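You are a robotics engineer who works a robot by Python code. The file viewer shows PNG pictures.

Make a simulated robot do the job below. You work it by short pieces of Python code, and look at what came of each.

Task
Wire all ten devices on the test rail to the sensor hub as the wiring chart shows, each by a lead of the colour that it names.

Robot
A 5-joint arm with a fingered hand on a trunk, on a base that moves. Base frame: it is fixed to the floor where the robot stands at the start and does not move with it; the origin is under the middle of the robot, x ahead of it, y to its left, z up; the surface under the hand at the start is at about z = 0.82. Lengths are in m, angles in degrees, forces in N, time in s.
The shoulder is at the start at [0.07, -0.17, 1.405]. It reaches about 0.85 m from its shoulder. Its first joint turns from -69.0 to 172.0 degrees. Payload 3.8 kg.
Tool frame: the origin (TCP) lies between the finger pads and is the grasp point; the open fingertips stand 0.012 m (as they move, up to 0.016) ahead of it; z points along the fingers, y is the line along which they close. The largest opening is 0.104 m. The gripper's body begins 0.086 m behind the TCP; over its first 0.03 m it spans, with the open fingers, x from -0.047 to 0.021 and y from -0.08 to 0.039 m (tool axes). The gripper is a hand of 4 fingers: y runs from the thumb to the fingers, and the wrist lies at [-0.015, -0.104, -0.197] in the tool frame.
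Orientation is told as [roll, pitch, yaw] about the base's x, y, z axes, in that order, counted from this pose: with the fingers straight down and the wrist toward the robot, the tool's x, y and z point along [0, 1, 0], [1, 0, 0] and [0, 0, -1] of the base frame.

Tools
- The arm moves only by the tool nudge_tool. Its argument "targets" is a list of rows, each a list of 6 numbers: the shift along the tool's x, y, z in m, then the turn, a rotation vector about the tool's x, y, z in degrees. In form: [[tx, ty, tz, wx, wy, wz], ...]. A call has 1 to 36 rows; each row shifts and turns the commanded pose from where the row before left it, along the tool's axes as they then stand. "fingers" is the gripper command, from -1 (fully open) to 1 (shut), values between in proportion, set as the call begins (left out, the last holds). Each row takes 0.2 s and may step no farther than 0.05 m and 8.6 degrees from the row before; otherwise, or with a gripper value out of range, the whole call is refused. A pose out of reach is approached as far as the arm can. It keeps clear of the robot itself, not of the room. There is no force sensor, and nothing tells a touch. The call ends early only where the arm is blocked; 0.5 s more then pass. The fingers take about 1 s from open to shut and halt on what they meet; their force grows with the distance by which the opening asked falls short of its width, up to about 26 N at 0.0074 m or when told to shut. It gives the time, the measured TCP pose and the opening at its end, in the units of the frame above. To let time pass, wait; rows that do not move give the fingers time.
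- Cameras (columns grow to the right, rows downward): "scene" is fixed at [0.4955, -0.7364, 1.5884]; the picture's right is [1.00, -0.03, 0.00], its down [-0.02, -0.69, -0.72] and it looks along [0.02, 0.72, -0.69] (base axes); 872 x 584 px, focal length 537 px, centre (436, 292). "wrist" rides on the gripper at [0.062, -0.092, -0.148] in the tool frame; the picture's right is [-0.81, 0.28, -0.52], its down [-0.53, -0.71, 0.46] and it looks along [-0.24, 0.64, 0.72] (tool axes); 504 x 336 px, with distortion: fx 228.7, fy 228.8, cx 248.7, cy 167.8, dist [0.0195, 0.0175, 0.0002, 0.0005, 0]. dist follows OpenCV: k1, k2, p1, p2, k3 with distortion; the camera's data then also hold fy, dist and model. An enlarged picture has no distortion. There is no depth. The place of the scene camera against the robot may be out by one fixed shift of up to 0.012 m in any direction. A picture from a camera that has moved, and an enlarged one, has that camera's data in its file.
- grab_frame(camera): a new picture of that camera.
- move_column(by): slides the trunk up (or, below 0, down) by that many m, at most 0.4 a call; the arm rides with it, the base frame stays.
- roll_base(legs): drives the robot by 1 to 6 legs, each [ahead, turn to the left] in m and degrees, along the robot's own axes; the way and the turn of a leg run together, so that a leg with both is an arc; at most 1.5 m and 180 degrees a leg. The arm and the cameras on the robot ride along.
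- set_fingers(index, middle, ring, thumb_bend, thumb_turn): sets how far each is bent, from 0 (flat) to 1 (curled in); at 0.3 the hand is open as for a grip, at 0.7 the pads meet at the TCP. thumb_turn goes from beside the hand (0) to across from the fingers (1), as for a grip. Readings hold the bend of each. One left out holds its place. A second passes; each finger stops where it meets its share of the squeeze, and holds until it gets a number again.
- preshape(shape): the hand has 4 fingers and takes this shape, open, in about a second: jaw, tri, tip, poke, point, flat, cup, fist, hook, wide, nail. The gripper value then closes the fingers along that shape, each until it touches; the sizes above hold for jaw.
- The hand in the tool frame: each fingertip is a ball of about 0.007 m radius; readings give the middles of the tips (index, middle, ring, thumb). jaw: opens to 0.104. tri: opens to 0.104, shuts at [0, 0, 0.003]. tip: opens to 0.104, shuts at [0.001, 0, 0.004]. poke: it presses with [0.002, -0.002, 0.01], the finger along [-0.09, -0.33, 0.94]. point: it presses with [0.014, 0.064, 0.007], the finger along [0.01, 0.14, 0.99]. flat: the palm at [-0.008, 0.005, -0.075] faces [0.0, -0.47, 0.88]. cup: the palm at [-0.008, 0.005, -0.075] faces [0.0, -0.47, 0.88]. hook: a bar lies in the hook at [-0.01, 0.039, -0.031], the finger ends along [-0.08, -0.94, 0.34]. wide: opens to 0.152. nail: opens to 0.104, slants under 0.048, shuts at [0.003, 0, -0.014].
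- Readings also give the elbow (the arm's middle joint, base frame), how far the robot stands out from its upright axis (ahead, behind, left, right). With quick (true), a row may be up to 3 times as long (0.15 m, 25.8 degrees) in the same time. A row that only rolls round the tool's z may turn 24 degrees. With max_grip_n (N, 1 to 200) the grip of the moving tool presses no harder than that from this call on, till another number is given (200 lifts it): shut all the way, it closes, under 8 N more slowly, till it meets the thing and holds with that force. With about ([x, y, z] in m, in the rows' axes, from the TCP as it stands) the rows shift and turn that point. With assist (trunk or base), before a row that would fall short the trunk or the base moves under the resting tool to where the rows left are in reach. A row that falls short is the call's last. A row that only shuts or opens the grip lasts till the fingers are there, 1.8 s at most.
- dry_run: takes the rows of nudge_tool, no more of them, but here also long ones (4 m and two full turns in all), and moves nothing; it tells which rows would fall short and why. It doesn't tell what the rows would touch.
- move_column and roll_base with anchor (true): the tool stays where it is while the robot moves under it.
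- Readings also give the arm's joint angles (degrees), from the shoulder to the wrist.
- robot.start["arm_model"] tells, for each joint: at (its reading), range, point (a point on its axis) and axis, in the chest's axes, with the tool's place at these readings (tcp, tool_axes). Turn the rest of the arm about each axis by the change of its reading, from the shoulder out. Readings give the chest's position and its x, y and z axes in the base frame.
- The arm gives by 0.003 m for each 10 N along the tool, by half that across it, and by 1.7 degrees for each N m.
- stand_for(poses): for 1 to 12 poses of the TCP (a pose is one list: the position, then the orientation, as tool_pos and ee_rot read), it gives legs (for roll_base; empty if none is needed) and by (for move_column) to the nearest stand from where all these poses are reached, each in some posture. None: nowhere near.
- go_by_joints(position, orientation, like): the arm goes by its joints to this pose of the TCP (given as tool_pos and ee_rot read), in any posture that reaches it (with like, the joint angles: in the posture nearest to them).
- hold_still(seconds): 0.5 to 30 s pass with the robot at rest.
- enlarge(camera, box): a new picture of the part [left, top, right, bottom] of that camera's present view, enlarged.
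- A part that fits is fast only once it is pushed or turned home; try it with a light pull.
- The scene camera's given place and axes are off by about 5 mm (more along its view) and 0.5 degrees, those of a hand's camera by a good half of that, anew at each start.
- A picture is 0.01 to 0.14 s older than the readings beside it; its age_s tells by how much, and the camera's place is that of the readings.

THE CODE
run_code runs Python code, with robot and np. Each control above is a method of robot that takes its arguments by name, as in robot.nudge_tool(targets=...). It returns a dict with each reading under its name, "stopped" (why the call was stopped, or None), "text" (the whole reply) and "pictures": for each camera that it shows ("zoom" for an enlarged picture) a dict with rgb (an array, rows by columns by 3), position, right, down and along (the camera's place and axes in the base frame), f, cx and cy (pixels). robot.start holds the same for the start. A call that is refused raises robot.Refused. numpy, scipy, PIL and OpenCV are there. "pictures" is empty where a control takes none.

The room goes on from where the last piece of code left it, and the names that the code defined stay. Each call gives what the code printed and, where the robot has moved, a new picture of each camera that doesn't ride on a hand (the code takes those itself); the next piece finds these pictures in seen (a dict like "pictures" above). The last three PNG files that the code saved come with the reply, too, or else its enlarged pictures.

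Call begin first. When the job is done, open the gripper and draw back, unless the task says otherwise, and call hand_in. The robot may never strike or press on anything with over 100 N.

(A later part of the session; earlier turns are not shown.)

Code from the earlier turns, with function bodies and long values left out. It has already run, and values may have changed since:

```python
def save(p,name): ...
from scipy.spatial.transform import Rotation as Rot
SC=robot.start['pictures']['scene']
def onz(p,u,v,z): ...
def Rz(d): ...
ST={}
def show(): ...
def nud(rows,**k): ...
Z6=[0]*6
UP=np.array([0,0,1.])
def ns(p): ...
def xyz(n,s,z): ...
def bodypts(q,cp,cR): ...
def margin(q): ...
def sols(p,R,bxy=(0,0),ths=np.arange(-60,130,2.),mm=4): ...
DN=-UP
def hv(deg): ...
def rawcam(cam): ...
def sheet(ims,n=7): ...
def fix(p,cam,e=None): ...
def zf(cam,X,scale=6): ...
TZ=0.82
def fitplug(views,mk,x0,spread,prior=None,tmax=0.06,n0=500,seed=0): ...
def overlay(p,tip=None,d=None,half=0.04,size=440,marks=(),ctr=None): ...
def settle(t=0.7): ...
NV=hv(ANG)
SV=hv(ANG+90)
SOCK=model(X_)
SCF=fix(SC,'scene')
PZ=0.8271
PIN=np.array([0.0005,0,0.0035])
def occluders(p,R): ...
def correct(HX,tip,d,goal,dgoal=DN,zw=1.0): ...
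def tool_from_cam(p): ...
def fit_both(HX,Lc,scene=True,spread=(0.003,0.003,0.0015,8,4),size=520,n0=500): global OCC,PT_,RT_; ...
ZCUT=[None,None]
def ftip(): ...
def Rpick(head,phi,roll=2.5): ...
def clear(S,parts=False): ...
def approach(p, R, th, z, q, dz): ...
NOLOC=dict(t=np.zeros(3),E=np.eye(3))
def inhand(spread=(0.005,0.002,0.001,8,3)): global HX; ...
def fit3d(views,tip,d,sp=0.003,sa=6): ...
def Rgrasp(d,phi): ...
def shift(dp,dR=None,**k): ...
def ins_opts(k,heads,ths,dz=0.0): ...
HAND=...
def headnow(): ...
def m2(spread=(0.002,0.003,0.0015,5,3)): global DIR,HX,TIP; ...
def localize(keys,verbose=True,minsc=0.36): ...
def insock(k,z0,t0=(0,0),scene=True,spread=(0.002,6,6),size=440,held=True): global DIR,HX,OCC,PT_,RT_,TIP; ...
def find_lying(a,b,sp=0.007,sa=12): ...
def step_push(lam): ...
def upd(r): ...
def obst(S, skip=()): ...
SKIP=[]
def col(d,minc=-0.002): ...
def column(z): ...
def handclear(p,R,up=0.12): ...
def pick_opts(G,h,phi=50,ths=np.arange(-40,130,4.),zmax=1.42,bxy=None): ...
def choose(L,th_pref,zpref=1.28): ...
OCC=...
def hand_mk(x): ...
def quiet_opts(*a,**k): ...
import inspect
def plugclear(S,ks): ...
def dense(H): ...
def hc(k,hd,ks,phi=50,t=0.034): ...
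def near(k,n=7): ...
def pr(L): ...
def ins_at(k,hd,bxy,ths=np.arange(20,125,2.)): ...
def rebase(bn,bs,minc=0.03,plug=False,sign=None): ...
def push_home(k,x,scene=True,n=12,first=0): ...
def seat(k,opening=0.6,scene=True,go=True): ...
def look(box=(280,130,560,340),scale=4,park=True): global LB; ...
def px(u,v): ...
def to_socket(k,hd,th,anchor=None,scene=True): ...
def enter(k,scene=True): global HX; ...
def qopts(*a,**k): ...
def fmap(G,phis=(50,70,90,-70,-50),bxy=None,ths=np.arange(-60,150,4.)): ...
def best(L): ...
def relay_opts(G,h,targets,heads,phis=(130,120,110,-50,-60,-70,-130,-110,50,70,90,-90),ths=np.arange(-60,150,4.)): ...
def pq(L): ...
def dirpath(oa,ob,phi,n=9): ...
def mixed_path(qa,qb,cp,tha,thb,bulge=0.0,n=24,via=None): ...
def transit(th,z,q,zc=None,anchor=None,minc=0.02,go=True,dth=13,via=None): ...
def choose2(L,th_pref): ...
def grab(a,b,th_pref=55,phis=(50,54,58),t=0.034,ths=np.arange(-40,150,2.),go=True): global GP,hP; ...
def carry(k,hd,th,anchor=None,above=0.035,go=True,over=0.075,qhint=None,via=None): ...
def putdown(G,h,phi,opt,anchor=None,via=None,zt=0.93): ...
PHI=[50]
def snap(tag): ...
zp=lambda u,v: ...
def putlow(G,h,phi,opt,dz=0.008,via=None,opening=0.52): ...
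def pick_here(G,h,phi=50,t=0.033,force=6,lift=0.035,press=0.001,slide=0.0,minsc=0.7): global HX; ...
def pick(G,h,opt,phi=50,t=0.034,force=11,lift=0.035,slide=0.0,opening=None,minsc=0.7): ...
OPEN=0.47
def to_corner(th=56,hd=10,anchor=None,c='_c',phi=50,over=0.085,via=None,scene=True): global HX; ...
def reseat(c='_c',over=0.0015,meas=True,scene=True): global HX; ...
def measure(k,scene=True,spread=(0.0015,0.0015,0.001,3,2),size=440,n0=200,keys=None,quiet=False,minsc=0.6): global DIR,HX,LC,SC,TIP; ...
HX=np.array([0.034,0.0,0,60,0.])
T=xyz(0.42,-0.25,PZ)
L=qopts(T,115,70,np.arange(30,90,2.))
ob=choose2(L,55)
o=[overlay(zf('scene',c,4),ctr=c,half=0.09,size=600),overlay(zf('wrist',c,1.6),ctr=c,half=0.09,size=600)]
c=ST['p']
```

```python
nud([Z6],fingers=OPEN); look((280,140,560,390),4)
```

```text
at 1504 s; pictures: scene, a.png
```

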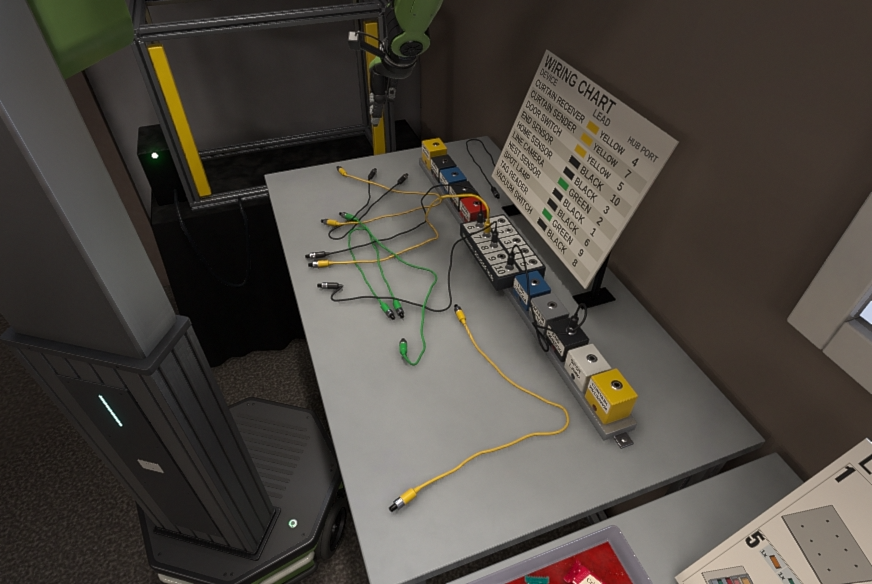

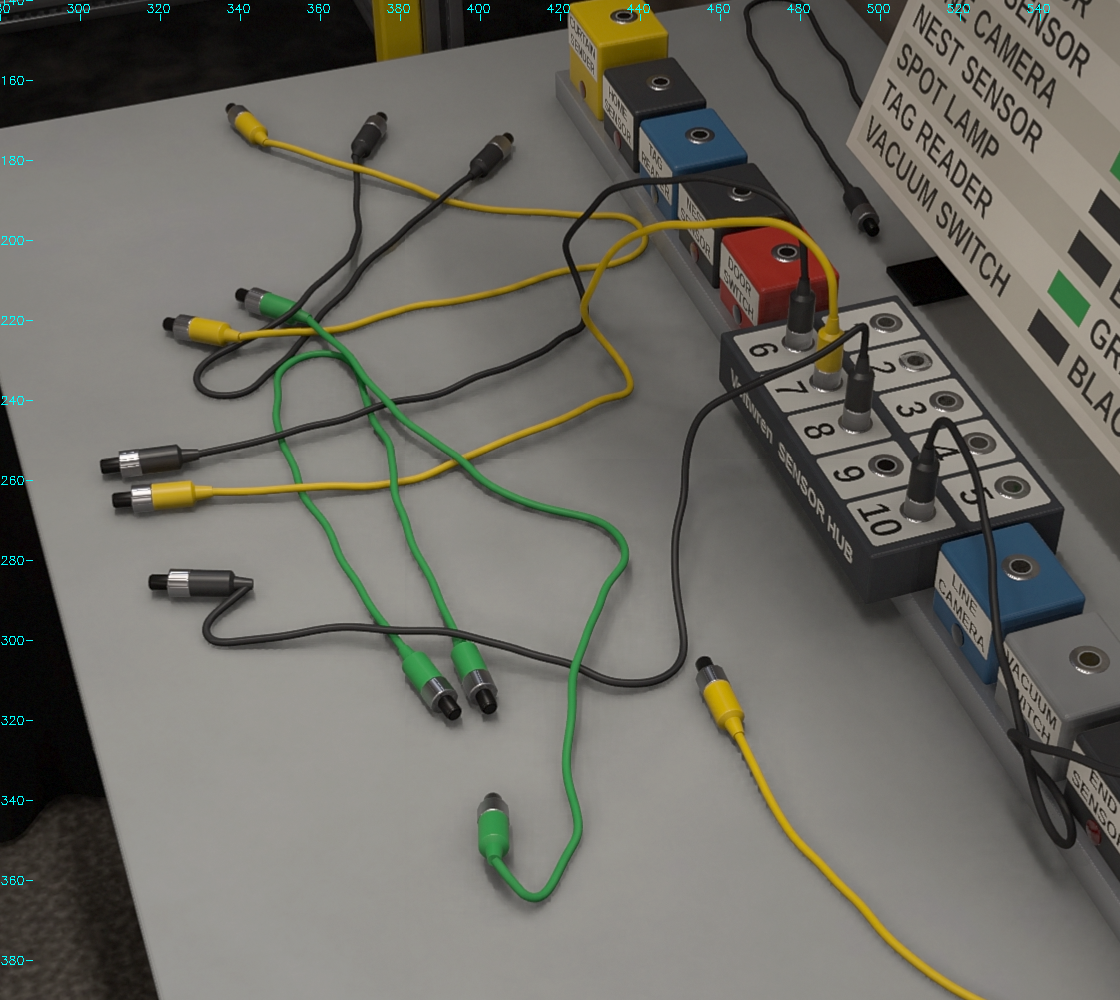

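```python
G,h,o=find_lying(px(493,795),px(495,865)); p=zf('scene',G)
r=fit3d([p],G+0.033*hv(h),hv(h)+DN*0.2,sp=0.002,sa=20); print(r[:3])
save(sheet(o+r[-1]+[overlay(p,ctr=G,half=0.06)],3),'/tmp/a.png')
```

```text
plug [ 0.3999 -0.2332  0.8271] head 92.6 [1.17]
tip [ 0.42   -0.1616  0.7804] dir [ 0.275  0.935 -0.225] [1.57]
(array([ 0.4496, -0.0192,  0.7804]), array([-0.0375,  0.9735, -0.2254]), [array([[[178, 176, 172],
        [178, 176, 172],
        [178, 176, 171],
        ...,
        [110, 113, 107],
        [110, 111, 105],
        [111, 110, 107]],

       [[178, 176, 172],
        [178, 175, 171],
        [177, 175, 171],
        ...,
        [110, 113, 107],
        [109, 110, 105],
        [111, 111, 107]],

       [[178, 176, 171],
        [178, 175, 171],
        [177, 175, 170],
        ...,
        [110, 113, 107],
        [109, 110, 105],
        [111, 111, 108]],

       ...,

       [[177, 175, 171],
        [177, 175, 171],
        [177, 175, 170],
        ...,
        [175, 175, 169],
        [175, 174, 169],
        [175, 173, 169]],

       [[178, 176, 171],
        [178, 176, 171],
        [178, 176, 170],
        ...,
        [176, 175, 170],
        [176, 174, 169],
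        [175, 173, 169]],

       [[179, 177, 172],
        [178, 176, 171],
        [178, 176, 171],
        ...,
        [176, 175, 171],
        [176, 174, 170],
        [175, 173, 169]]], shape=(440, 440, 3), dtype=uint8)])
at 1504 s; pictures: a.png
```

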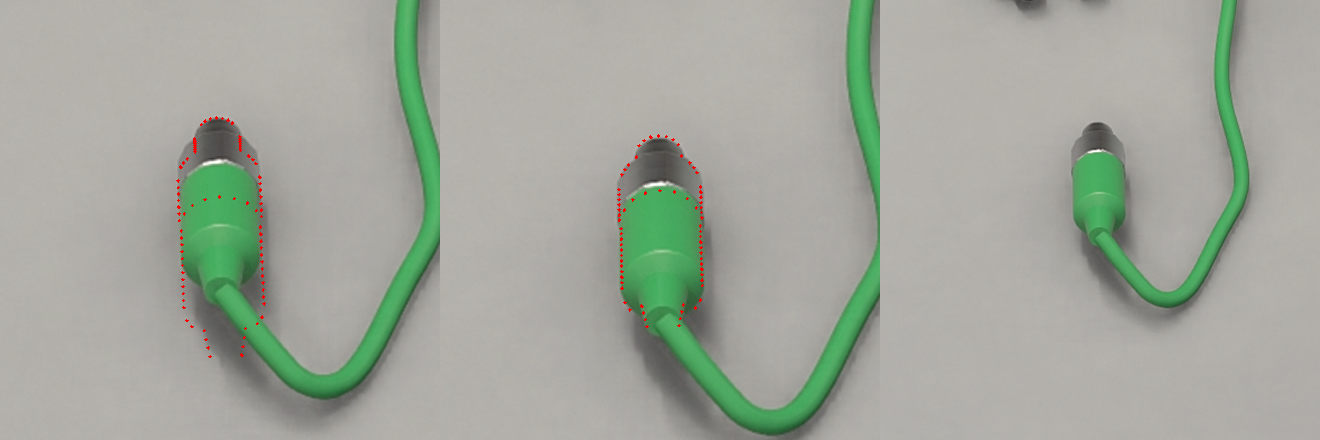

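```python
def tilted(views,N,h,al,sp=0.005,sa=8,sal=8):
    def mk(x):
        a=np.radians(x[3]); d=np.cos(a)*hv(x[2])+np.sin(a)*DN; return np.r_[x[:2],TZ+max(0.0073*np.cos(a),0.0035*np.cos(a)+0.011*np.sin(a))]+0.011*d,d
    x,s=fitplug(views,mk,np.r_[N[:2],h,al],[sp,sp,sa,sal]); tip,d=mk(x); return tip-0.011*d,x[2],x[3],tip,d,s,[overlay(p,tip,d) for p in views]
def pose_opts(p,R,ths):
    out=[]; bxy=ST['cp'][:2]
    for th,z,q,g in sols(p,R,bxy,ths=ths,mm=4):
        c=clear(bodypts(q,np.r_[bxy,z],Rz(th)))
        if z<1.42 and c[len(HAND)-3:].min()>0.015 and g<6: out.append((th,z,q,g))
    return out
def tpose(tip,d,phi,t,w):
    R=Rgrasp(d,phi); a,_=hand_mk(np.array([t,w,0,phi,0.])); return tip-R@a,R
def pick_tilted(N,h,al,th_pref=55,phi=48,t=0.034,w=0.0012,force=11):
    global OCC,HX
    a=np.radians(al); d=np.cos(a)*hv(h)+np.sin(a)*DN; p,R=tpose(N+0.011*d,d,phi,t,w); L=pose_opts(p,R,np.arange(-20,140,1.)); opt=choose2(L,th_pref); pq([opt]); print('room',handclear(p,R))
    nud([Z6],fingers=OPEN); approach(p,R,*opt[:3],0.02); settle(0.5); ims=[]
    for i in range(2):
        v=zf('wrist',N-0.01*d,3.5); pt,Rt=tool_from_cam(v); OCC=occluders(pt,Rt)
        try: N,h,al,tip,d,s,o=tilted([v],N,h,al,*((0.005,8,8) if i==0 else(0.002,3,3)))
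        finally: OCC=None
        ims+=o; save(sheet(ims,len(ims)),'/tmp/a.png'); assert s[0]>0.7,s
        p,R=tpose(tip,d,phi,t,w); dp=p-pt; print(' offset',np.round(ns(dp)*1000,1),'head %.1f tilt %.1f'%(h,al),s,'turn %.1f'%np.degrees(Rot.from_matrix(R@Rt.T).magnitude()))
        pa=p+R@PIN-(pt+Rt@PIN)
        if np.linalg.norm(pa[:2])>0.0008: shift(pa*[1,1,0])
        col(pa[2]+(0.007 if i==0 else 0)); settle(0.5)
    nud([Z6],fingers=1,max_grip_n=force); col(0.008); col(0.027); settle(0.5); HX=np.array([t,w,0,phi,0.]); o=inhand(); HX[1]=0.0015; HX[2]=0; return ims[-1:]+o
N,h,al,tip,d,s,o=tilted([p],G+0.028*hv(h),h,15); print(ns(N),h,al,s)
o+=pick_tilted(N,h,al,50); save(sheet(o,len(o)),'/tmp/a.png')
```

```text
[ 0.4067 -0.2098  0.8271] 92.24360864937597 13.065613241561586 [1.47]
  th 34 z 1.271 [-45.  59. 125. -34. 101.] m 18 g 1.2
room 0.018912113904212668
 offset [ -0.2   0.5 -17.8] head 89.6 tilt 20.5 [1.38] turn 8.0
 offset [ 0.3  0.9 -7. ] head 89.8 tilt 20.0 [1.63] turn 7.2
HX [34.4  2.  -0.4 42.5 -0.4] [1.62] open 0.0109 [  1.1  12.2   3.8   0.  -12.1   3.1]
at 1521 s; pictures: scene, a.png
```

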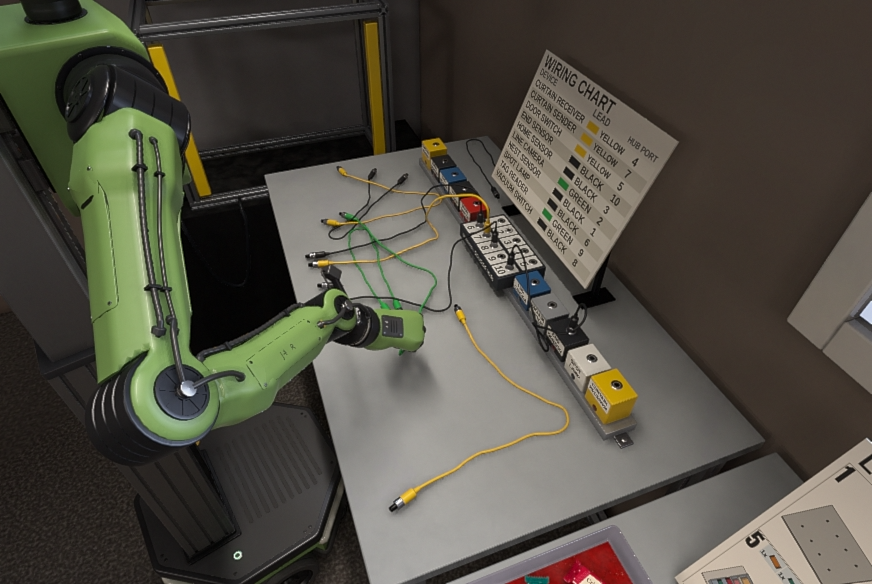

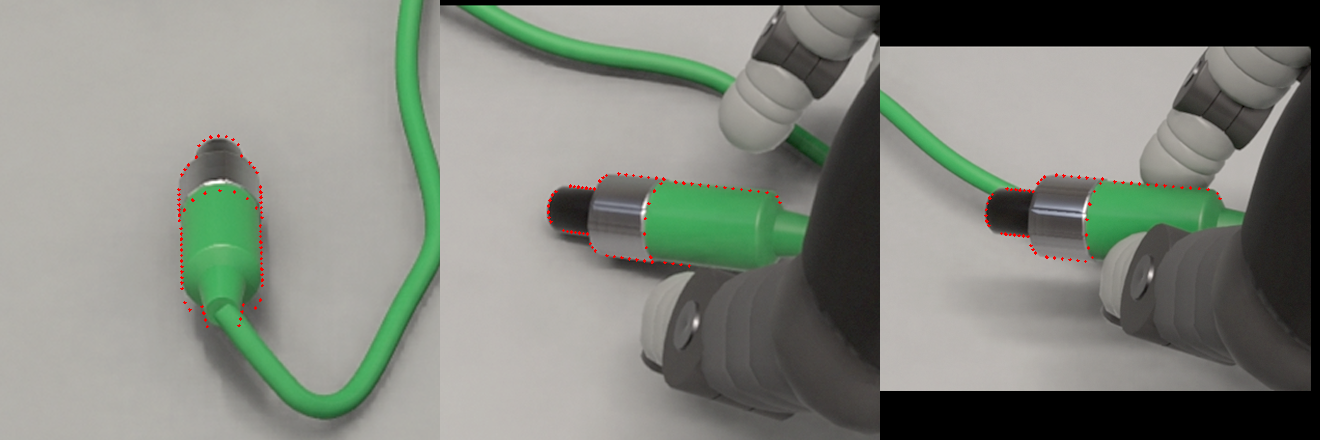

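```python
def th_for(k,hd,zpref=1.29,ths=np.arange(20,130,1.)):
    L=ins_opts(k,[hd],ths); assert L,'no posture'; o=min(L,key=lambda o:abs(o['z']-zpref)*10+max(12-margin(o['q']),0)*0.1+max(1.2-o['g'],0)*2); print(' posture',k,hd,'th',o['th'],'z %.3f g %.1f'%(o['z'],o['g']),np.round(o['q'])); return o['th']
keep=HX.copy(); HX[3]=43; HX[4]=0; thc=th_for('_c',10); th9=th_for('9',-4); HX=keep
o=to_corner(th=thc,phi=43); save(sheet(o,2),'/tmp/a.png')
```

```text
posture _c 10 th 56.0 z 1.289 g 2.0 [-42.  76.  96.  11.   6.]
 posture 9 -4 th 61.0 z 1.293 g 1.7 [-36.  80. 101. -10.  22.]
 transit: zc 1.375 turns 2 clear 0.044 far 0.00 n 0.40..0.60 s -0.25..-0.11 z 0.95..0.95
  loc [ 0.5 -0.2  0.3] ['LC', '5'] of 2
HX [34.2  1.  -1.3 42.7  2.2] [1.27, 0.48] | tip-sock n,s,z [ 0.9 -0.5 29.4] tilt [0.  2.5] open 0.0107
at 1535 s; pictures: scene, a.png
```

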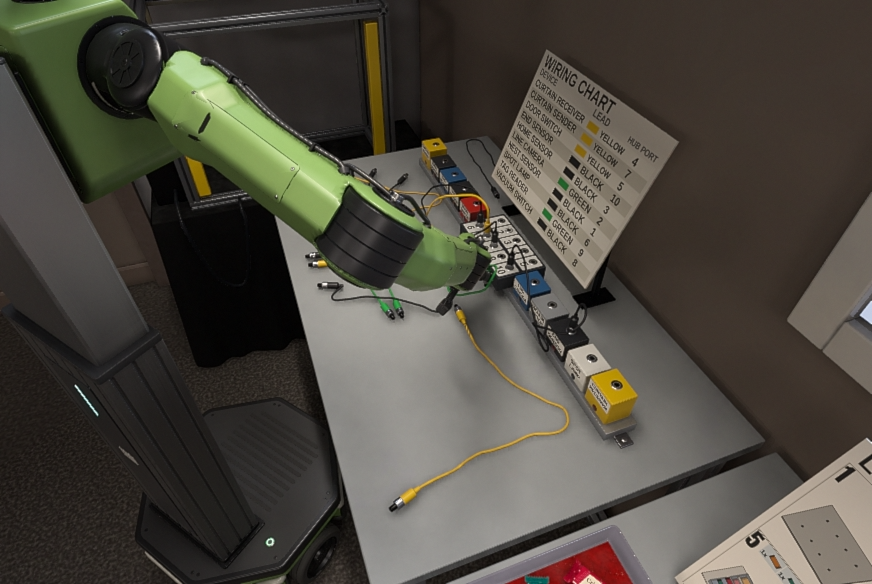

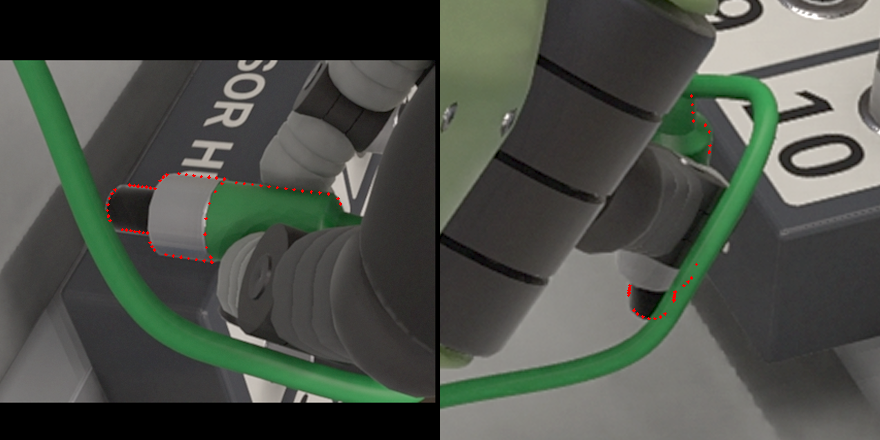

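```python
def descend(k,heights=(0.022,0.012),scene=True):
    ZCUT[1]=SOCK[k][2]+0.001; o=[]
    for hh in heights:
        if (TIP-SOCK[k])[2]<hh+0.002: continue
        if np.degrees(np.linalg.norm(DIR[:2]))>2.5: correct(HX,TIP,DIR,SOCK[k]+UP*hh)
        else: shift(SOCK[k]+UP*hh-TIP); settle(0.5)
        o=measure(k,scene=scene,quiet=True,spread=(0.002,0.0015,0.0015,5,4),n0=300)
        assert -0.003<HX[1]<0.0028,'grip'
    return o
carry('9',-4,61,over=0.095,above=0.045); nud([Z6],fingers=1,max_grip_n=200); settle(0.5); ZCUT[1]=None; o=measure('9',spread=(0.002,0.002,0.0015,8,5),n0=400)
SKIP[:]=['8','10']; o+=descend('9'); print(headnow()); save(sheet(o,4),'/tmp/a.png')
```

```text
transit: zc 1.381 turns 1 clear 0.041 far 0.00 n 0.60..0.66 s -0.15..-0.07 z 0.96..1.02
  loc [ 0.4  0.2 -0.8] ['9', '4', '5', '2', '1'] of 5
Traceback (most recent call last):
  File "code31", line 13, in fit_both
    if scene: views.append(zf('scene',tip-0.02*d,6))
                           ~~^^^^^^^^^^^^^^^^^^^^^^
  File "code17", line 6, in zf
    def zf(cam,X,scale=6): return fix(zoomat(cam,X,scale),cam)
                                      ~~~~~~^^^^^^^^^^^^^
  File "code14", line 9, in zoomat
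    u,v=projd(c,X); w,h=Wd/scale,Hd/scale; x0=np.clip(u-w/2,0,Wd-w);y0=np.clip(v-h/2,0,Hd-h)
        ~~~~~^^^^^
  File "code14", line 3, in projd
    if p.get('dist') is None: return proj(p,X)
       ^^^^^
AttributeError: 'list' object has no attribute 'get'
at 1544 s; pictures: scene, 2964_zoom.png, 2965_zoom.png, 2966_zoom.png
```

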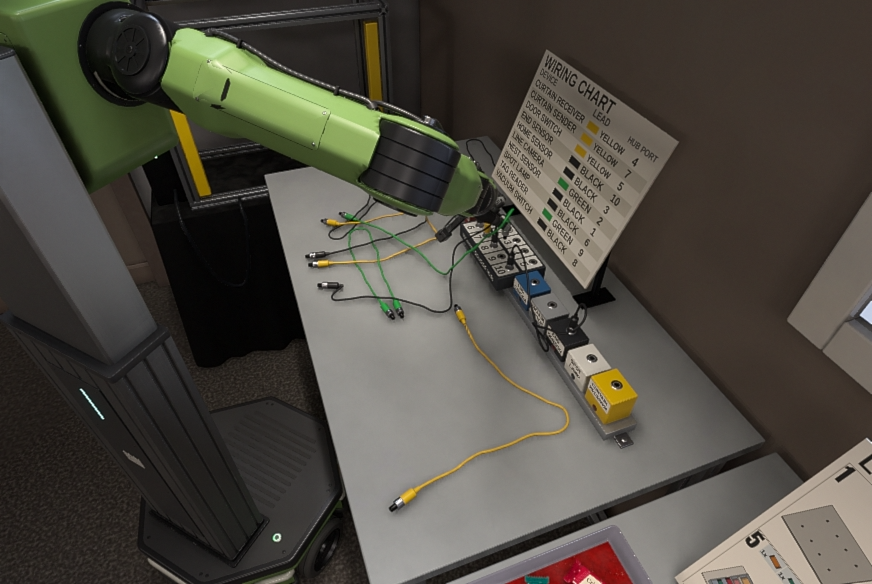

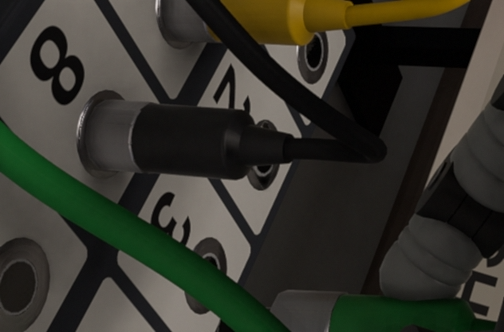

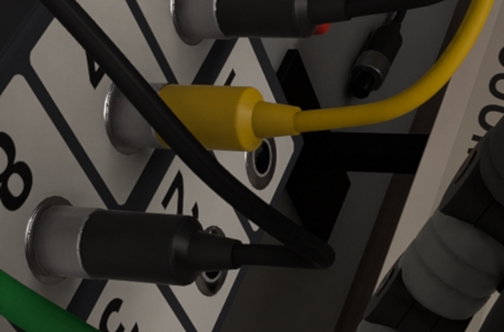

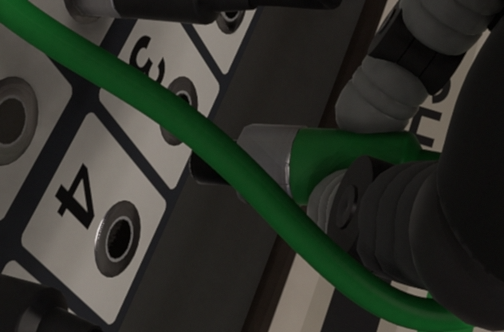

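```python
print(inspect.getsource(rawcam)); SC=robot.grab_frame(camera='scene')['pictures']['scene']; f_=fix(SC,'scene'); print(f_['position']-SCF['position'],f_['along']-SCF['along'])
def measure(k,scene=True,spread=(0.0015,0.0015,0.001,3,2),size=440,n0=200,keys=None,quiet=False,minsc=0.6):
    global HX,TIP,DIR,LC
    assert ST['r']['opening']>0.003,'plug lost'
    LC=localize(near(k) if keys is None else keys,verbose=not quiet); h,s,o,(tip,d),vw=fit_both(HX,LC,scene,spread,size,n0)
    print('HX',np.round(h*[1000,1000,1000,1,1],1),s,'| tip-sock n,s,z',np.round(ns(tip-SOCK[k])*1000,1),'tilt',np.round(np.degrees(ns(d)[:2]),1),'open',ST['r']['opening'])
    save(sheet(o,len(o)),'/tmp/a.png')
    if s[0]<minsc: raise RuntimeError('poor fit')
    HX,TIP,DIR=h,tip,d; return o
o=measure('9',spread=(0.002,0.002,0.0015,8,5),n0=400)
SKIP[:]=['8','10']; o+=descend('9'); print(headnow()); save(sheet(o,4),'/tmp/a.png')
```

```text
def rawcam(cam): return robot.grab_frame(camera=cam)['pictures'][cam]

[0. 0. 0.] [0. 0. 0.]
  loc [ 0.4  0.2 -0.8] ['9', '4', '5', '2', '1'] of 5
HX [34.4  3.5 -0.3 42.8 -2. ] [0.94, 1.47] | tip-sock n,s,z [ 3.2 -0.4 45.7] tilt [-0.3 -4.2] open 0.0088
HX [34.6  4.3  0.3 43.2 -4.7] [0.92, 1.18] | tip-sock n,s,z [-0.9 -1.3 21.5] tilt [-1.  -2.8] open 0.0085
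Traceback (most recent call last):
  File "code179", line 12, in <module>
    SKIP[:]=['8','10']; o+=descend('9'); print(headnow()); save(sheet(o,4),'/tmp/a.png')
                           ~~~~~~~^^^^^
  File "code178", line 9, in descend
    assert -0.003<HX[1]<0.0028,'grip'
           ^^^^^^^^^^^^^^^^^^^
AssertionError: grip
at 1546 s; pictures: scene, a.png
```

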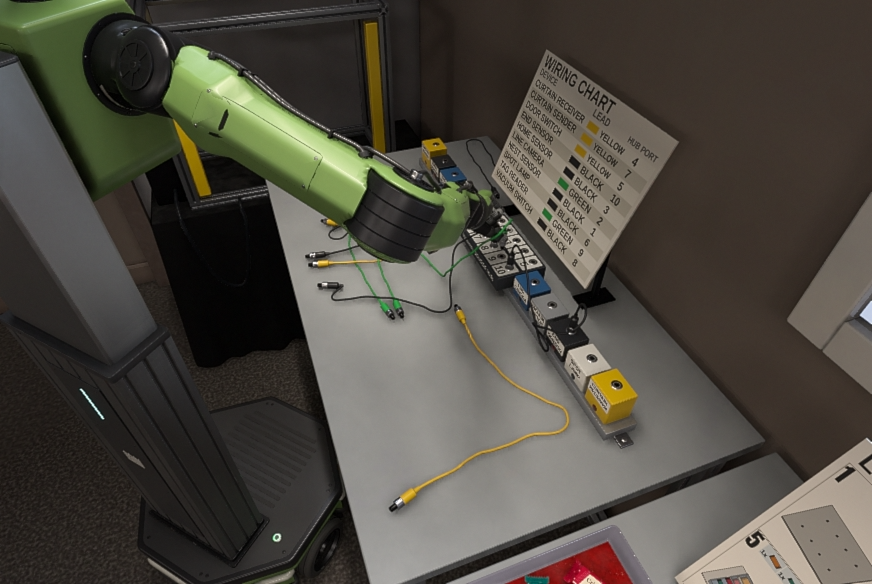

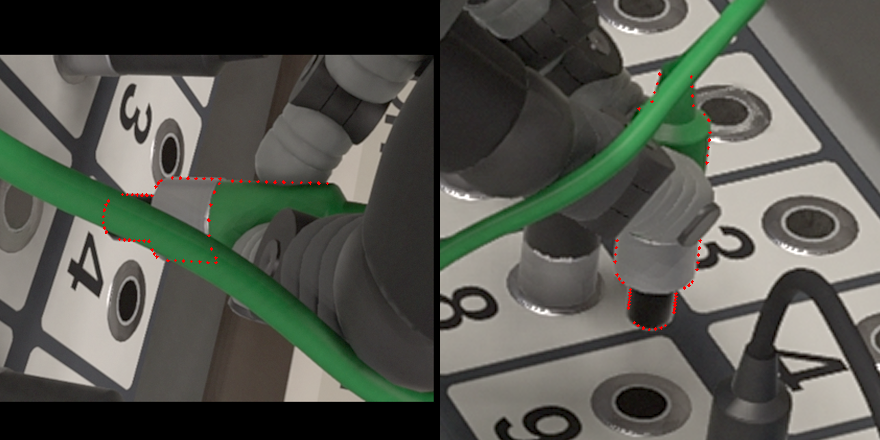

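```python
nud([Z6],fingers=1,max_grip_n=10); col(0.05); SKIP[:]=[]
def reseat(c='_c',over=0.0008,meas=True,scene=True,n=2):
    global HX
    face=ns(SOCK[c])[0]+0.0072+0.016
    P=ns(PT_+RT_@PIN); T=ns(TIP); g=ns(SOCK[c]); front=max(T[0],ns(TIP-0.04*DIR)[0])+0.0072
    shift(SV*(g[1]-P[1])); col(g[2]-T[2]); d1=face-0.0015-front; d2=face-0.00715+over-P[0]-d1
    shift(NV*d1); nud([Z6]*2,fingers=1,max_grip_n=n); shift(NV*d2); settle(0.5); ims=[overlay(zf('scene',SOCK[c]+NV*0.016+UP*0.025),ctr=SOCK[c]+NV*0.016+UP*0.025)] if meas else []
    nud([Z6],fingers=1,max_grip_n=12); shift(-NV*0.017); col(0.03); HX=np.array([HX[0],0.0005,0,PHI[0],0.]); print(' reseat',round(d1*1000,1),round(d2*1000,1))
    if meas: settle(0.5); ims+=measure(c,scene=scene,spread=(0.003,0.002,0.0015,6,6),n0=400,keys=near(c,8))
    return ims
o=to_corner(th=56,phi=44); o=reseat(); print(ftip()); save(sheet(o,3),'/tmp/a.png')
```

```text
transit: zc 1.378 turns 1 clear 0.036 far 0.00 n 0.60..0.66 s -0.15..-0.08 z 0.95..1.01
  loc [-0.2  0.1 -0.2] ['LC', '5'] of 2
HX [34.8  2.6 -1.2 41.1 -5.1] [1.24, 0.92] | tip-sock n,s,z [ 1.6 -2.1 28. ] tilt [ 3.7 -4.6] open 0.0066
 reseat 12.9 7.4
  loc [-0.3  0.3  0.4] ['LC', '5'] of 2
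HX [36.   3.3  0.1 42.6 -0.2] [1.13, 0.8] | tip-sock n,s,z [ 3.1  0.2 28.2] tilt [ 1.4 -0.1] open 0.004
[  1.2  11.4   4.6   0.5 -10.9   2.7]
at 1566 s; pictures: scene, a.png
```

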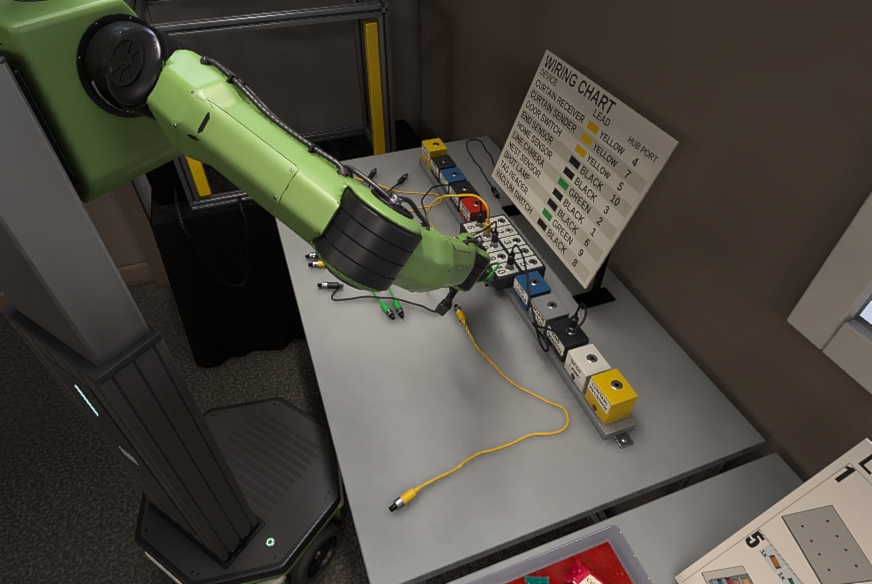

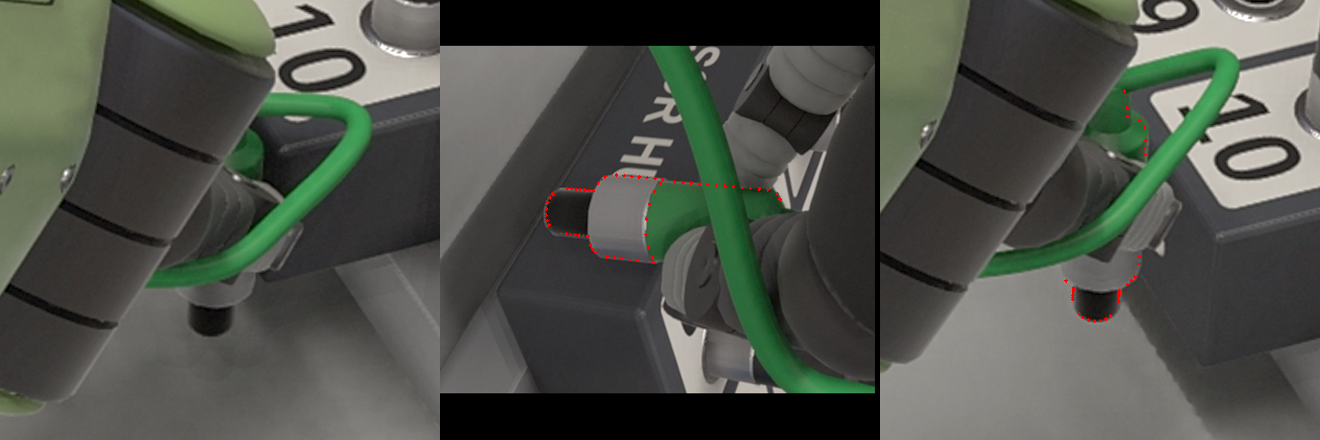

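```python
a,d=hand_mk(HX); shift(Rz(6)@(-ST['R']@a)+ST['R']@a,Rz(6)); settle(0.5); o=measure('_c',keys=near('_c',8),quiet=True); print(headnow())
P=ns(PT_+RT_@PIN); T=ns(TIP); shift(SV*(-0.1485-P[1])); col(0.826-T[2]); d1=0.623-0.0015-0.0072-T[0]; shift(NV*d1); settle(0.5)
def incontact(c):
    global HX,TIP,DIR
    HX,s,o,(TIP,DIR),vw=fit_both(HX,NOLOC,True,(0.002,0.003,0.0015,5,5),440,400); ft=ftip(); print('HX',np.round(HX*[1000,1000,1000,1,1],1),s,'pin',ns(PT_+RT_@PIN),'tip',ns(TIP),'gap %.1f'%(ft[1]-ft[4]),ft); return o
o=incontact('_c'); nud([Z6]*3,fingers=1,max_grip_n=1.5); shift(NV*0.0055); settle(0.5); HX[1]=0.001; o+=incontact('_c'); save(sheet(o,4),'/tmp/a.png')
```

```text
loc [-0.7  0.8  0.7] ['5'] of 1
HX [35.7  2.1 -0.6 41.2  0.5] [1.2, 0.36] | tip-sock n,s,z [ 2.2 -0.3 28.7] tilt [2.5 1.2] open 0.004
15.990439614391544
HX [34.7  0.7 -1.5 41.7 -0.3] [1.42, 0.13] pin [ 0.6106 -0.1489  0.8615] tip [ 0.6131 -0.1499  0.8268] gap 22.3 [  1.2  11.4   4.6   0.5 -10.9   2.7]
HX [36.1 -0.5 -0.3 41.6  0.2] [1.35, 0.13] pin [ 0.6153 -0.1463  0.8632] tip [ 0.6162 -0.1461  0.8271] gap 24.5 [  0.9  13.4   5.5   1.9 -11.1   4.7]
at 1575 s; pictures: scene, a.png
```

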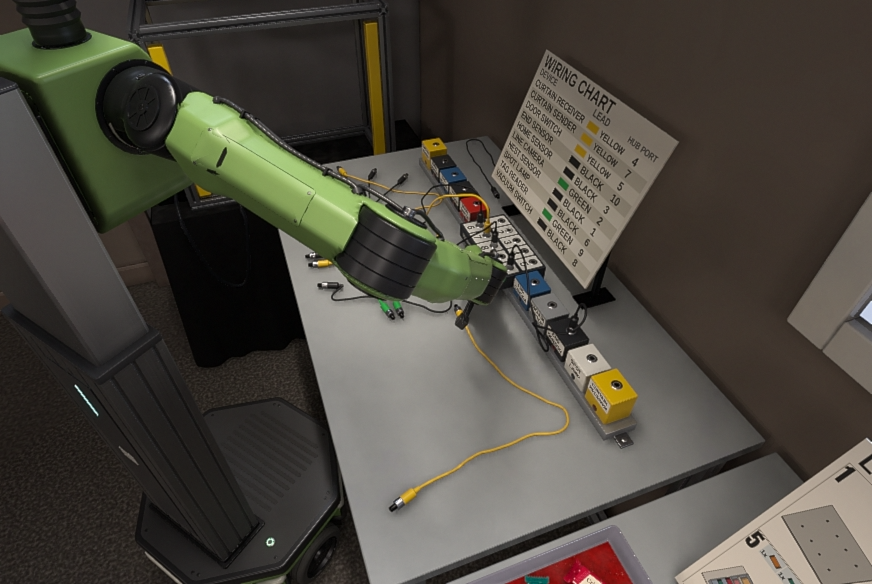

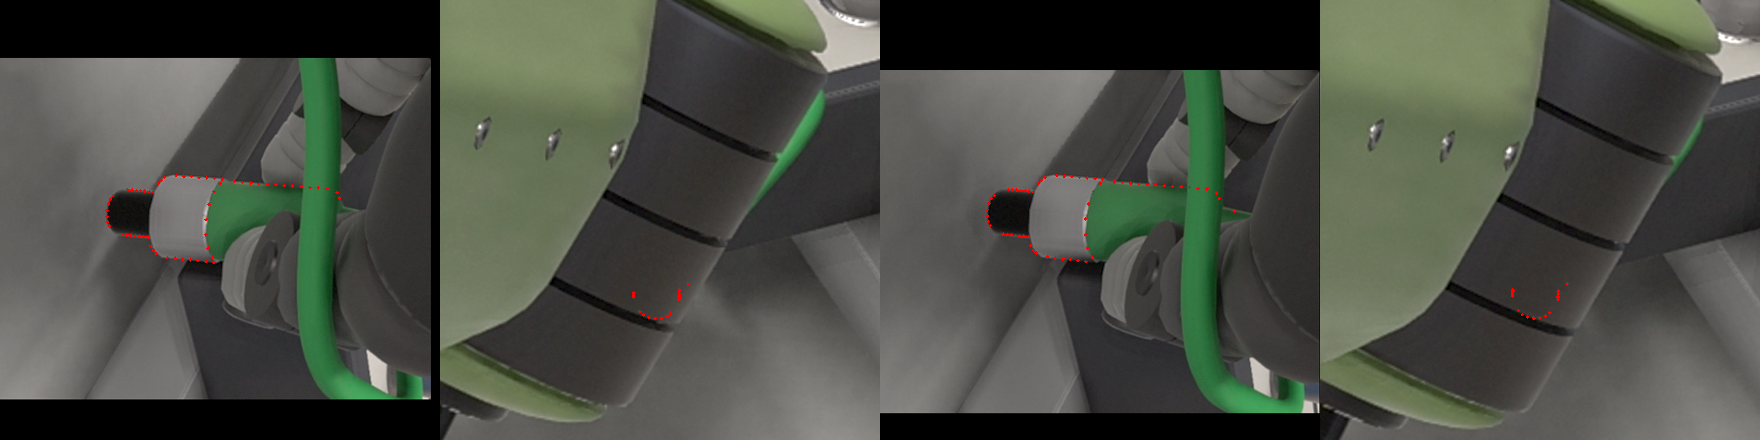

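```python
nud([Z6],fingers=1,max_grip_n=12); shift(-NV*0.017); col(0.033); a,d=hand_mk(HX); shift(Rz(-12)@(-ST['R']@a)+ST['R']@a,Rz(-12)); settle(0.5); HX[2]=0.0005; HX[1]=0.0005
o=measure('_c',keys=near('_c',8),spread=(0.002,0.003,0.0015,5,5),n0=400); print(ftip())
```

```text
Traceback (most recent call last):
  File "code182", line 3, in <module>
    o=measure('_c',keys=near('_c',8),spread=(0.002,0.003,0.0015,5,5),n0=400); print(ftip())
  File "code179", line 5, in measure
    assert ST['r']['opening']>0.003,'plug lost'
           ^^^^^^^^^^^^^^^^^^^^^^^^
AssertionError: plug lost
at 1582 s; pictures: scene
```

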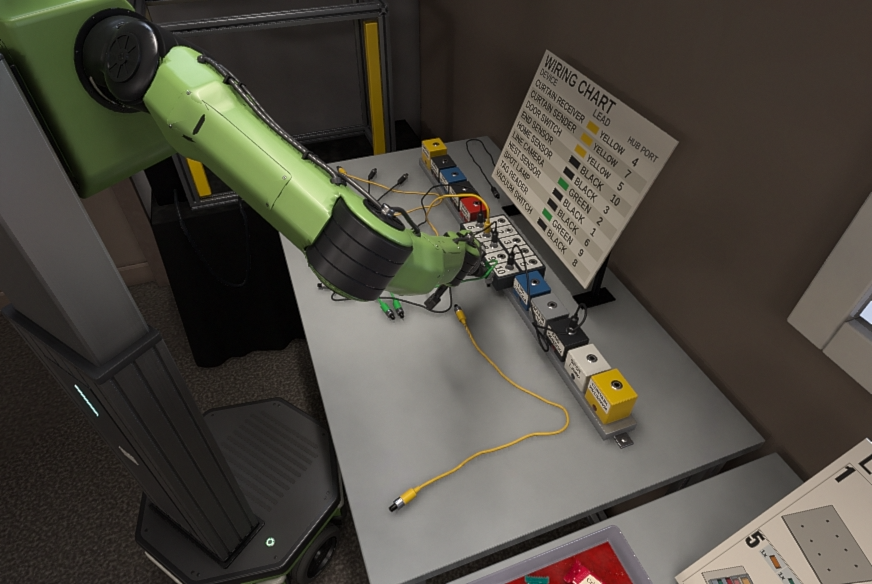

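```python
def gap(): ft=ftip(); return round(float(ft[1]-ft[4]),1)
print(ST['r']['opening'],ftip(),ST['r']['bend'])
def measure(k,scene=True,spread=(0.0015,0.0015,0.001,3,2),size=440,n0=200,keys=None,quiet=False,minsc=0.6):
    global HX,TIP,DIR,LC
    assert gap()>19,'plug lost'
    LC=localize(near(k) if keys is None else keys,verbose=not quiet); h,s,o,(tip,d),vw=fit_both(HX,LC,scene,spread,size,n0)
    print('HX',np.round(h*[1000,1000,1000,1,1],1),s,'| tip-sock n,s,z',np.round(ns(tip-SOCK[k])*1000,1),'tilt',np.round(np.degrees(ns(d)[:2]),1),'gap',gap())
    save(sheet(o,len(o)),'/tmp/a.png')
    if s[0]<minsc: raise RuntimeError('poor fit')
    HX,TIP,DIR=h,tip,d; return o
o=measure('_c',keys=near('_c',8),spread=(0.002,0.003,0.0015,5,5),n0=400)
```

```text
0.0013 [ 4.3 12.   4.7 -2.1 -9.5  3.4] [0.64, 1.0, 1.0, 0.69, 1.0]
  loc [ 0.  -0.1 -0.1] ['LC'] of 1
HX [ 36.    2.4   0.6  42.9 -15.3] [1.15, 0.92] | tip-sock n,s,z [ 4.4 -7.  31.1] tilt [  2.2 -15. ] gap 21.5
at 1582 s; pictures: a.png
```

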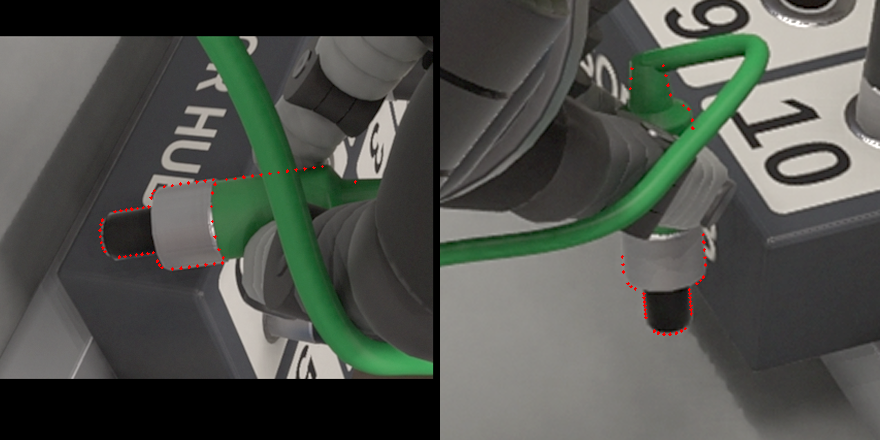

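```python
T=xyz(0.40,-0.23,PZ+0.009); L=qopts(T,150,58,np.arange(30,110,2.)); ob=choose2(L,60); pq([ob])
HX[4]=0; putdown(T,150,58,ob); look((280,140,560,390),4)
```

```text
th 34 z 1.212 [-54. 103. 106.  24. 102.] m 12 g 2.1
 transit: zc 1.359 turns 2 clear 0.022 far 0.00 n 0.40..0.60 s -0.25..-0.11 z 0.93..0.99
at 1606 s; pictures: scene, a.png
```

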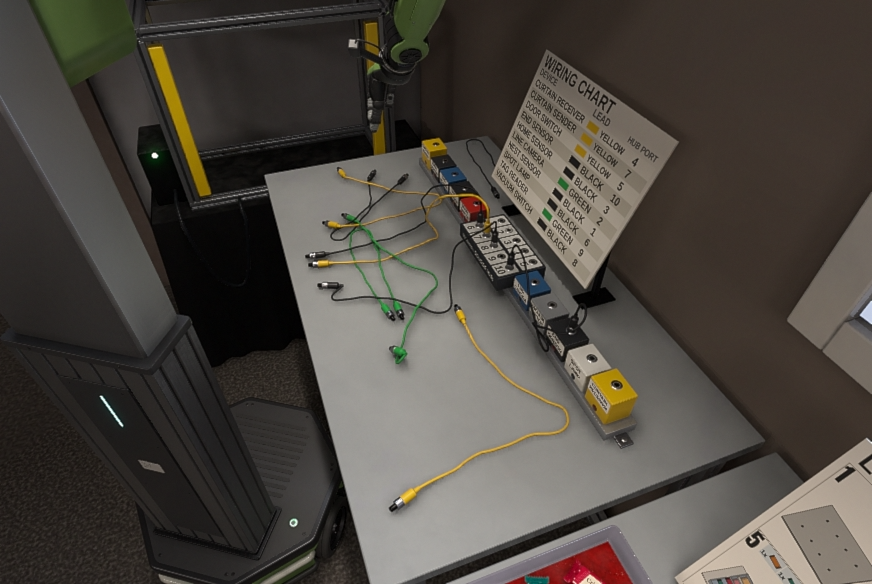

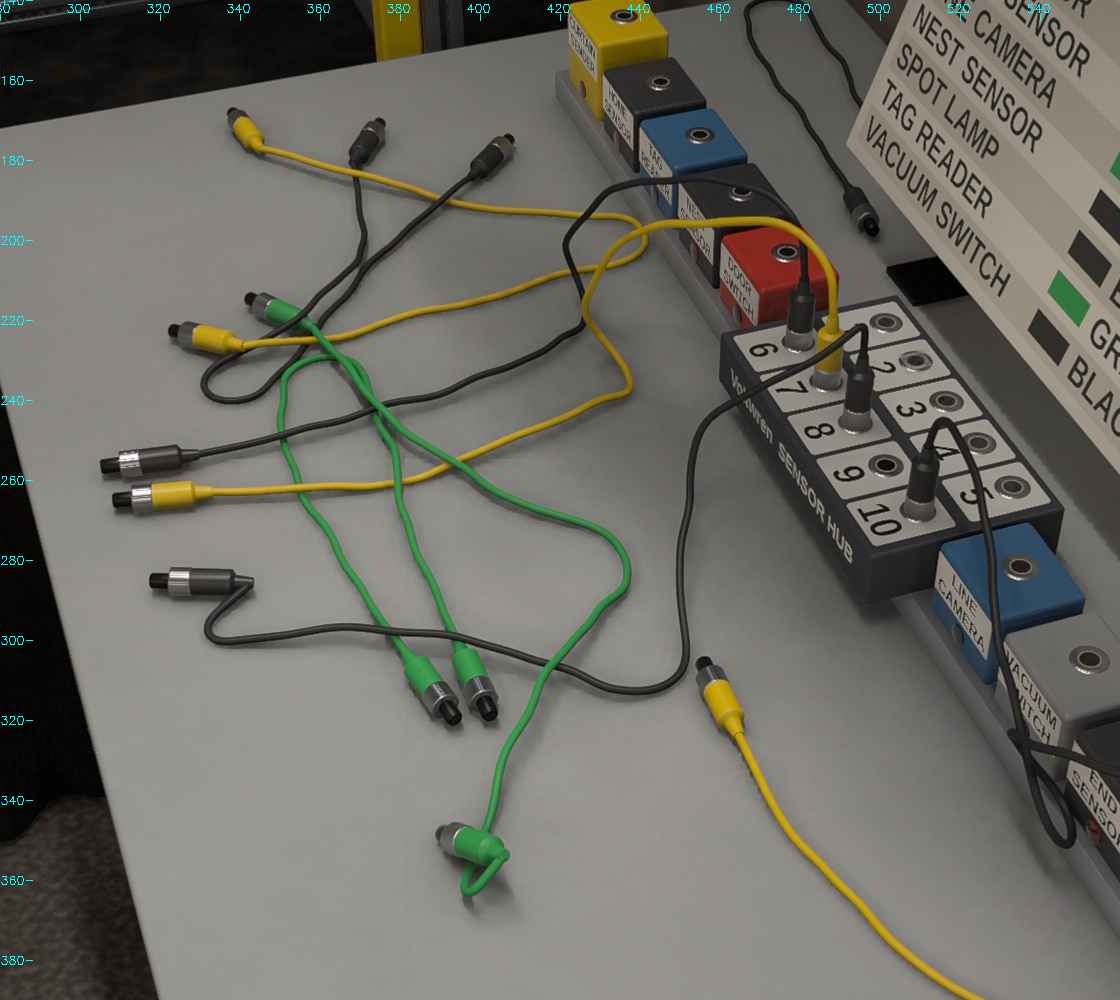

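```python
c1=onz(SCF,*px(475,855),0.83); c2=onz(SCF,*px(280,330),0.825)
save(sheet([overlay(zf('scene',c1),ctr=c1,half=0.045,size=640),overlay(zf('scene',c2),ctr=c2,half=0.085,size=640)],2),'/tmp/a.png'); print(ns(c1),ns(c2))
```

```text
[ 0.3901 -0.2351  0.83  ] [0.4032 0.197  0.825 ]
at 1606 s; pictures: a.png
```

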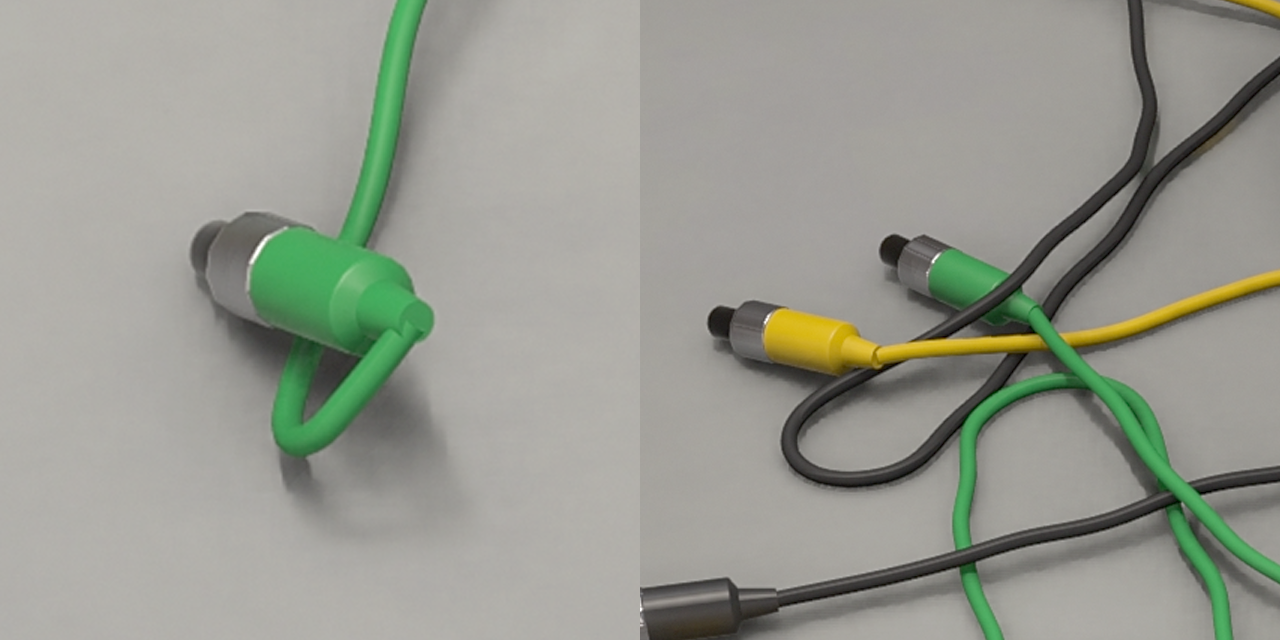

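```python
p=zf('scene',c1); u=onz(SCF,*px(450,836),0.827); best_=None
for h0,a0 in((135,25),(145,32),(125,20)):
    r=tilted([p],u,h0,a0,0.005,12,10)
    if best_ is None or r[5][0]>best_[5][0]: best_=r
N,h,al,tip,d,s,o=best_; print(ns(N),h,al,s); save(o[0],'/tmp/a.png')
for phi in(42,46,50):
    P_,R_=tpose(tip,d,phi,0.033,-0.0003); print(phi); pr(pose_opts(P_,R_,np.arange(0,120,3.)))
for hh,ph in((20,-70),(35,-70),(35,-60),(50,-70)):
    print(hh,ph); pr(pose_opts(xyz(0.43,-0.37,1.0),Rpick(hh,ph),np.arange(0,120,4.)))
```

```text
[ 0.3844 -0.2201  0.8281] 131.6633970173724 27.205193532639974 [1.62]
42
[(24, 1.178, 18, 1.9), (27, 1.206, 16, 2.1), (30, 1.231, 14, 2.2), (33, 1.254, 12, 2.3), (36, 1.276, 11, 2.3), (39, 1.296, 10, 2.3), (42, 1.316, 10, 2.3), (45, 1.335, 10, 2.3), (48, 1.355, 10, 2.3), (51, 1.373, 10, 2.2), (54, 1.392, 11, 2.2), (57, 1.411, 12, 2.1)]
46
[(24, 1.179, 15, 2.0), (27, 1.206, 16, 2.1), (30, 1.231, 14, 2.2), (33, 1.254, 12, 2.3), (36, 1.276, 11, 2.3), (39, 1.297, 10, 2.3), (42, 1.318, 10, 2.3), (45, 1.338, 10, 2.2), (48, 1.358, 10, 2.2), (51, 1.379, 10, 2.1), (54, 1.399, 11, 2.1), (57, 1.42, 12, 2.0)]
50
[(24, 1.178, 13, 2.0), (27, 1.204, 15, 2.1), (30, 1.229, 14, 2.2), (33, 1.252, 12, 2.3), (36, 1.274, 11, 2.3), (39, 1.296, 10, 2.2), (42, 1.318, 10, 2.2), (45, 1.34, 10, 2.1), (48, 1.362, 11, 2.1), (51, 1.384, 11, 2.0), (54, 1.406, 12, 1.9)]
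20 -70
[(12, 1.211, 15, 0.7), (16, 1.296, 21, 1.3), (20, 1.346, 15, 1.7), (24, 1.383, 12, 2.0), (28, 1.412, 9, 2.2)]
35 -70
[(16, 1.276, 18, 1.1), (20, 1.333, 13, 1.5), (24, 1.372, 9, 1.9), (28, 1.402, 6, 2.1)]
35 -60
[(12, 1.187, 18, 0.5), (16, 1.284, 22, 1.3), (20, 1.336, 16, 1.7), (24, 1.374, 12, 2.0), (28, 1.404, 9, 2.2)]
50 -70
[(16, 1.259, 13, 0.9), (20, 1.323, 11, 1.4), (24, 1.364, 6, 1.7)]
at 1606 s; pictures: a.png
```

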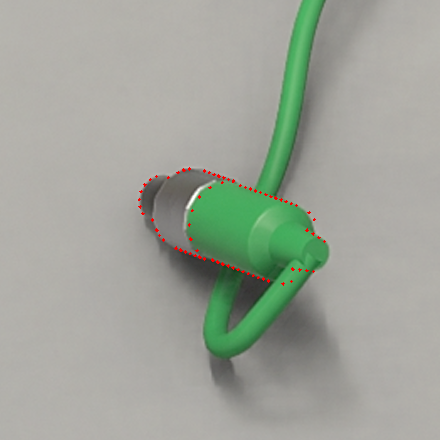

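```python
o=pick_tilted(N,h,al,28,phi=46,t=0.032,w=-0.0002,force=14); o+=m2(); save(sheet(o,len(o)),'/tmp/a.png'); print(gap()); show()
```

```text
th 28 z 1.214 [-51. 102. 125. -14. 101.] m 15 g 2.2
room 0.02442001857539845
 offset [ -1.1   1.  -18.8] head 127.9 tilt 30.5 [1.5] turn 5.0
 offset [ 0.4  1.  -6.6] head 128.3 tilt 30.3 [1.65] turn 4.6
HX [30.8 -0.8 -0.2 51.4  0.4] [0.53] open 0.0067 [  1.1  10.2   4.4  -2.4 -14.3   3.8]
HX [31.9  0.5  0.8 44.9  3.1] [0.53, 0.16] tip [ 0.3817 -0.2101  0.8567] tool [ 0.3907 -0.2381  0.8755] [  1.1  10.2   4.4  -2.4 -14.3   3.8]
24.5
t 1623.3 p [0.446, -0.1007, 0.8774] e [16.7, 0.0, 41.6] q [-50.3 102.7 126.3 -14.1 101.9] chest [0.0018, -0.0335, 1.2464] th 27.55 open 0.0067
at 1623 s; pictures: scene, a.png
```

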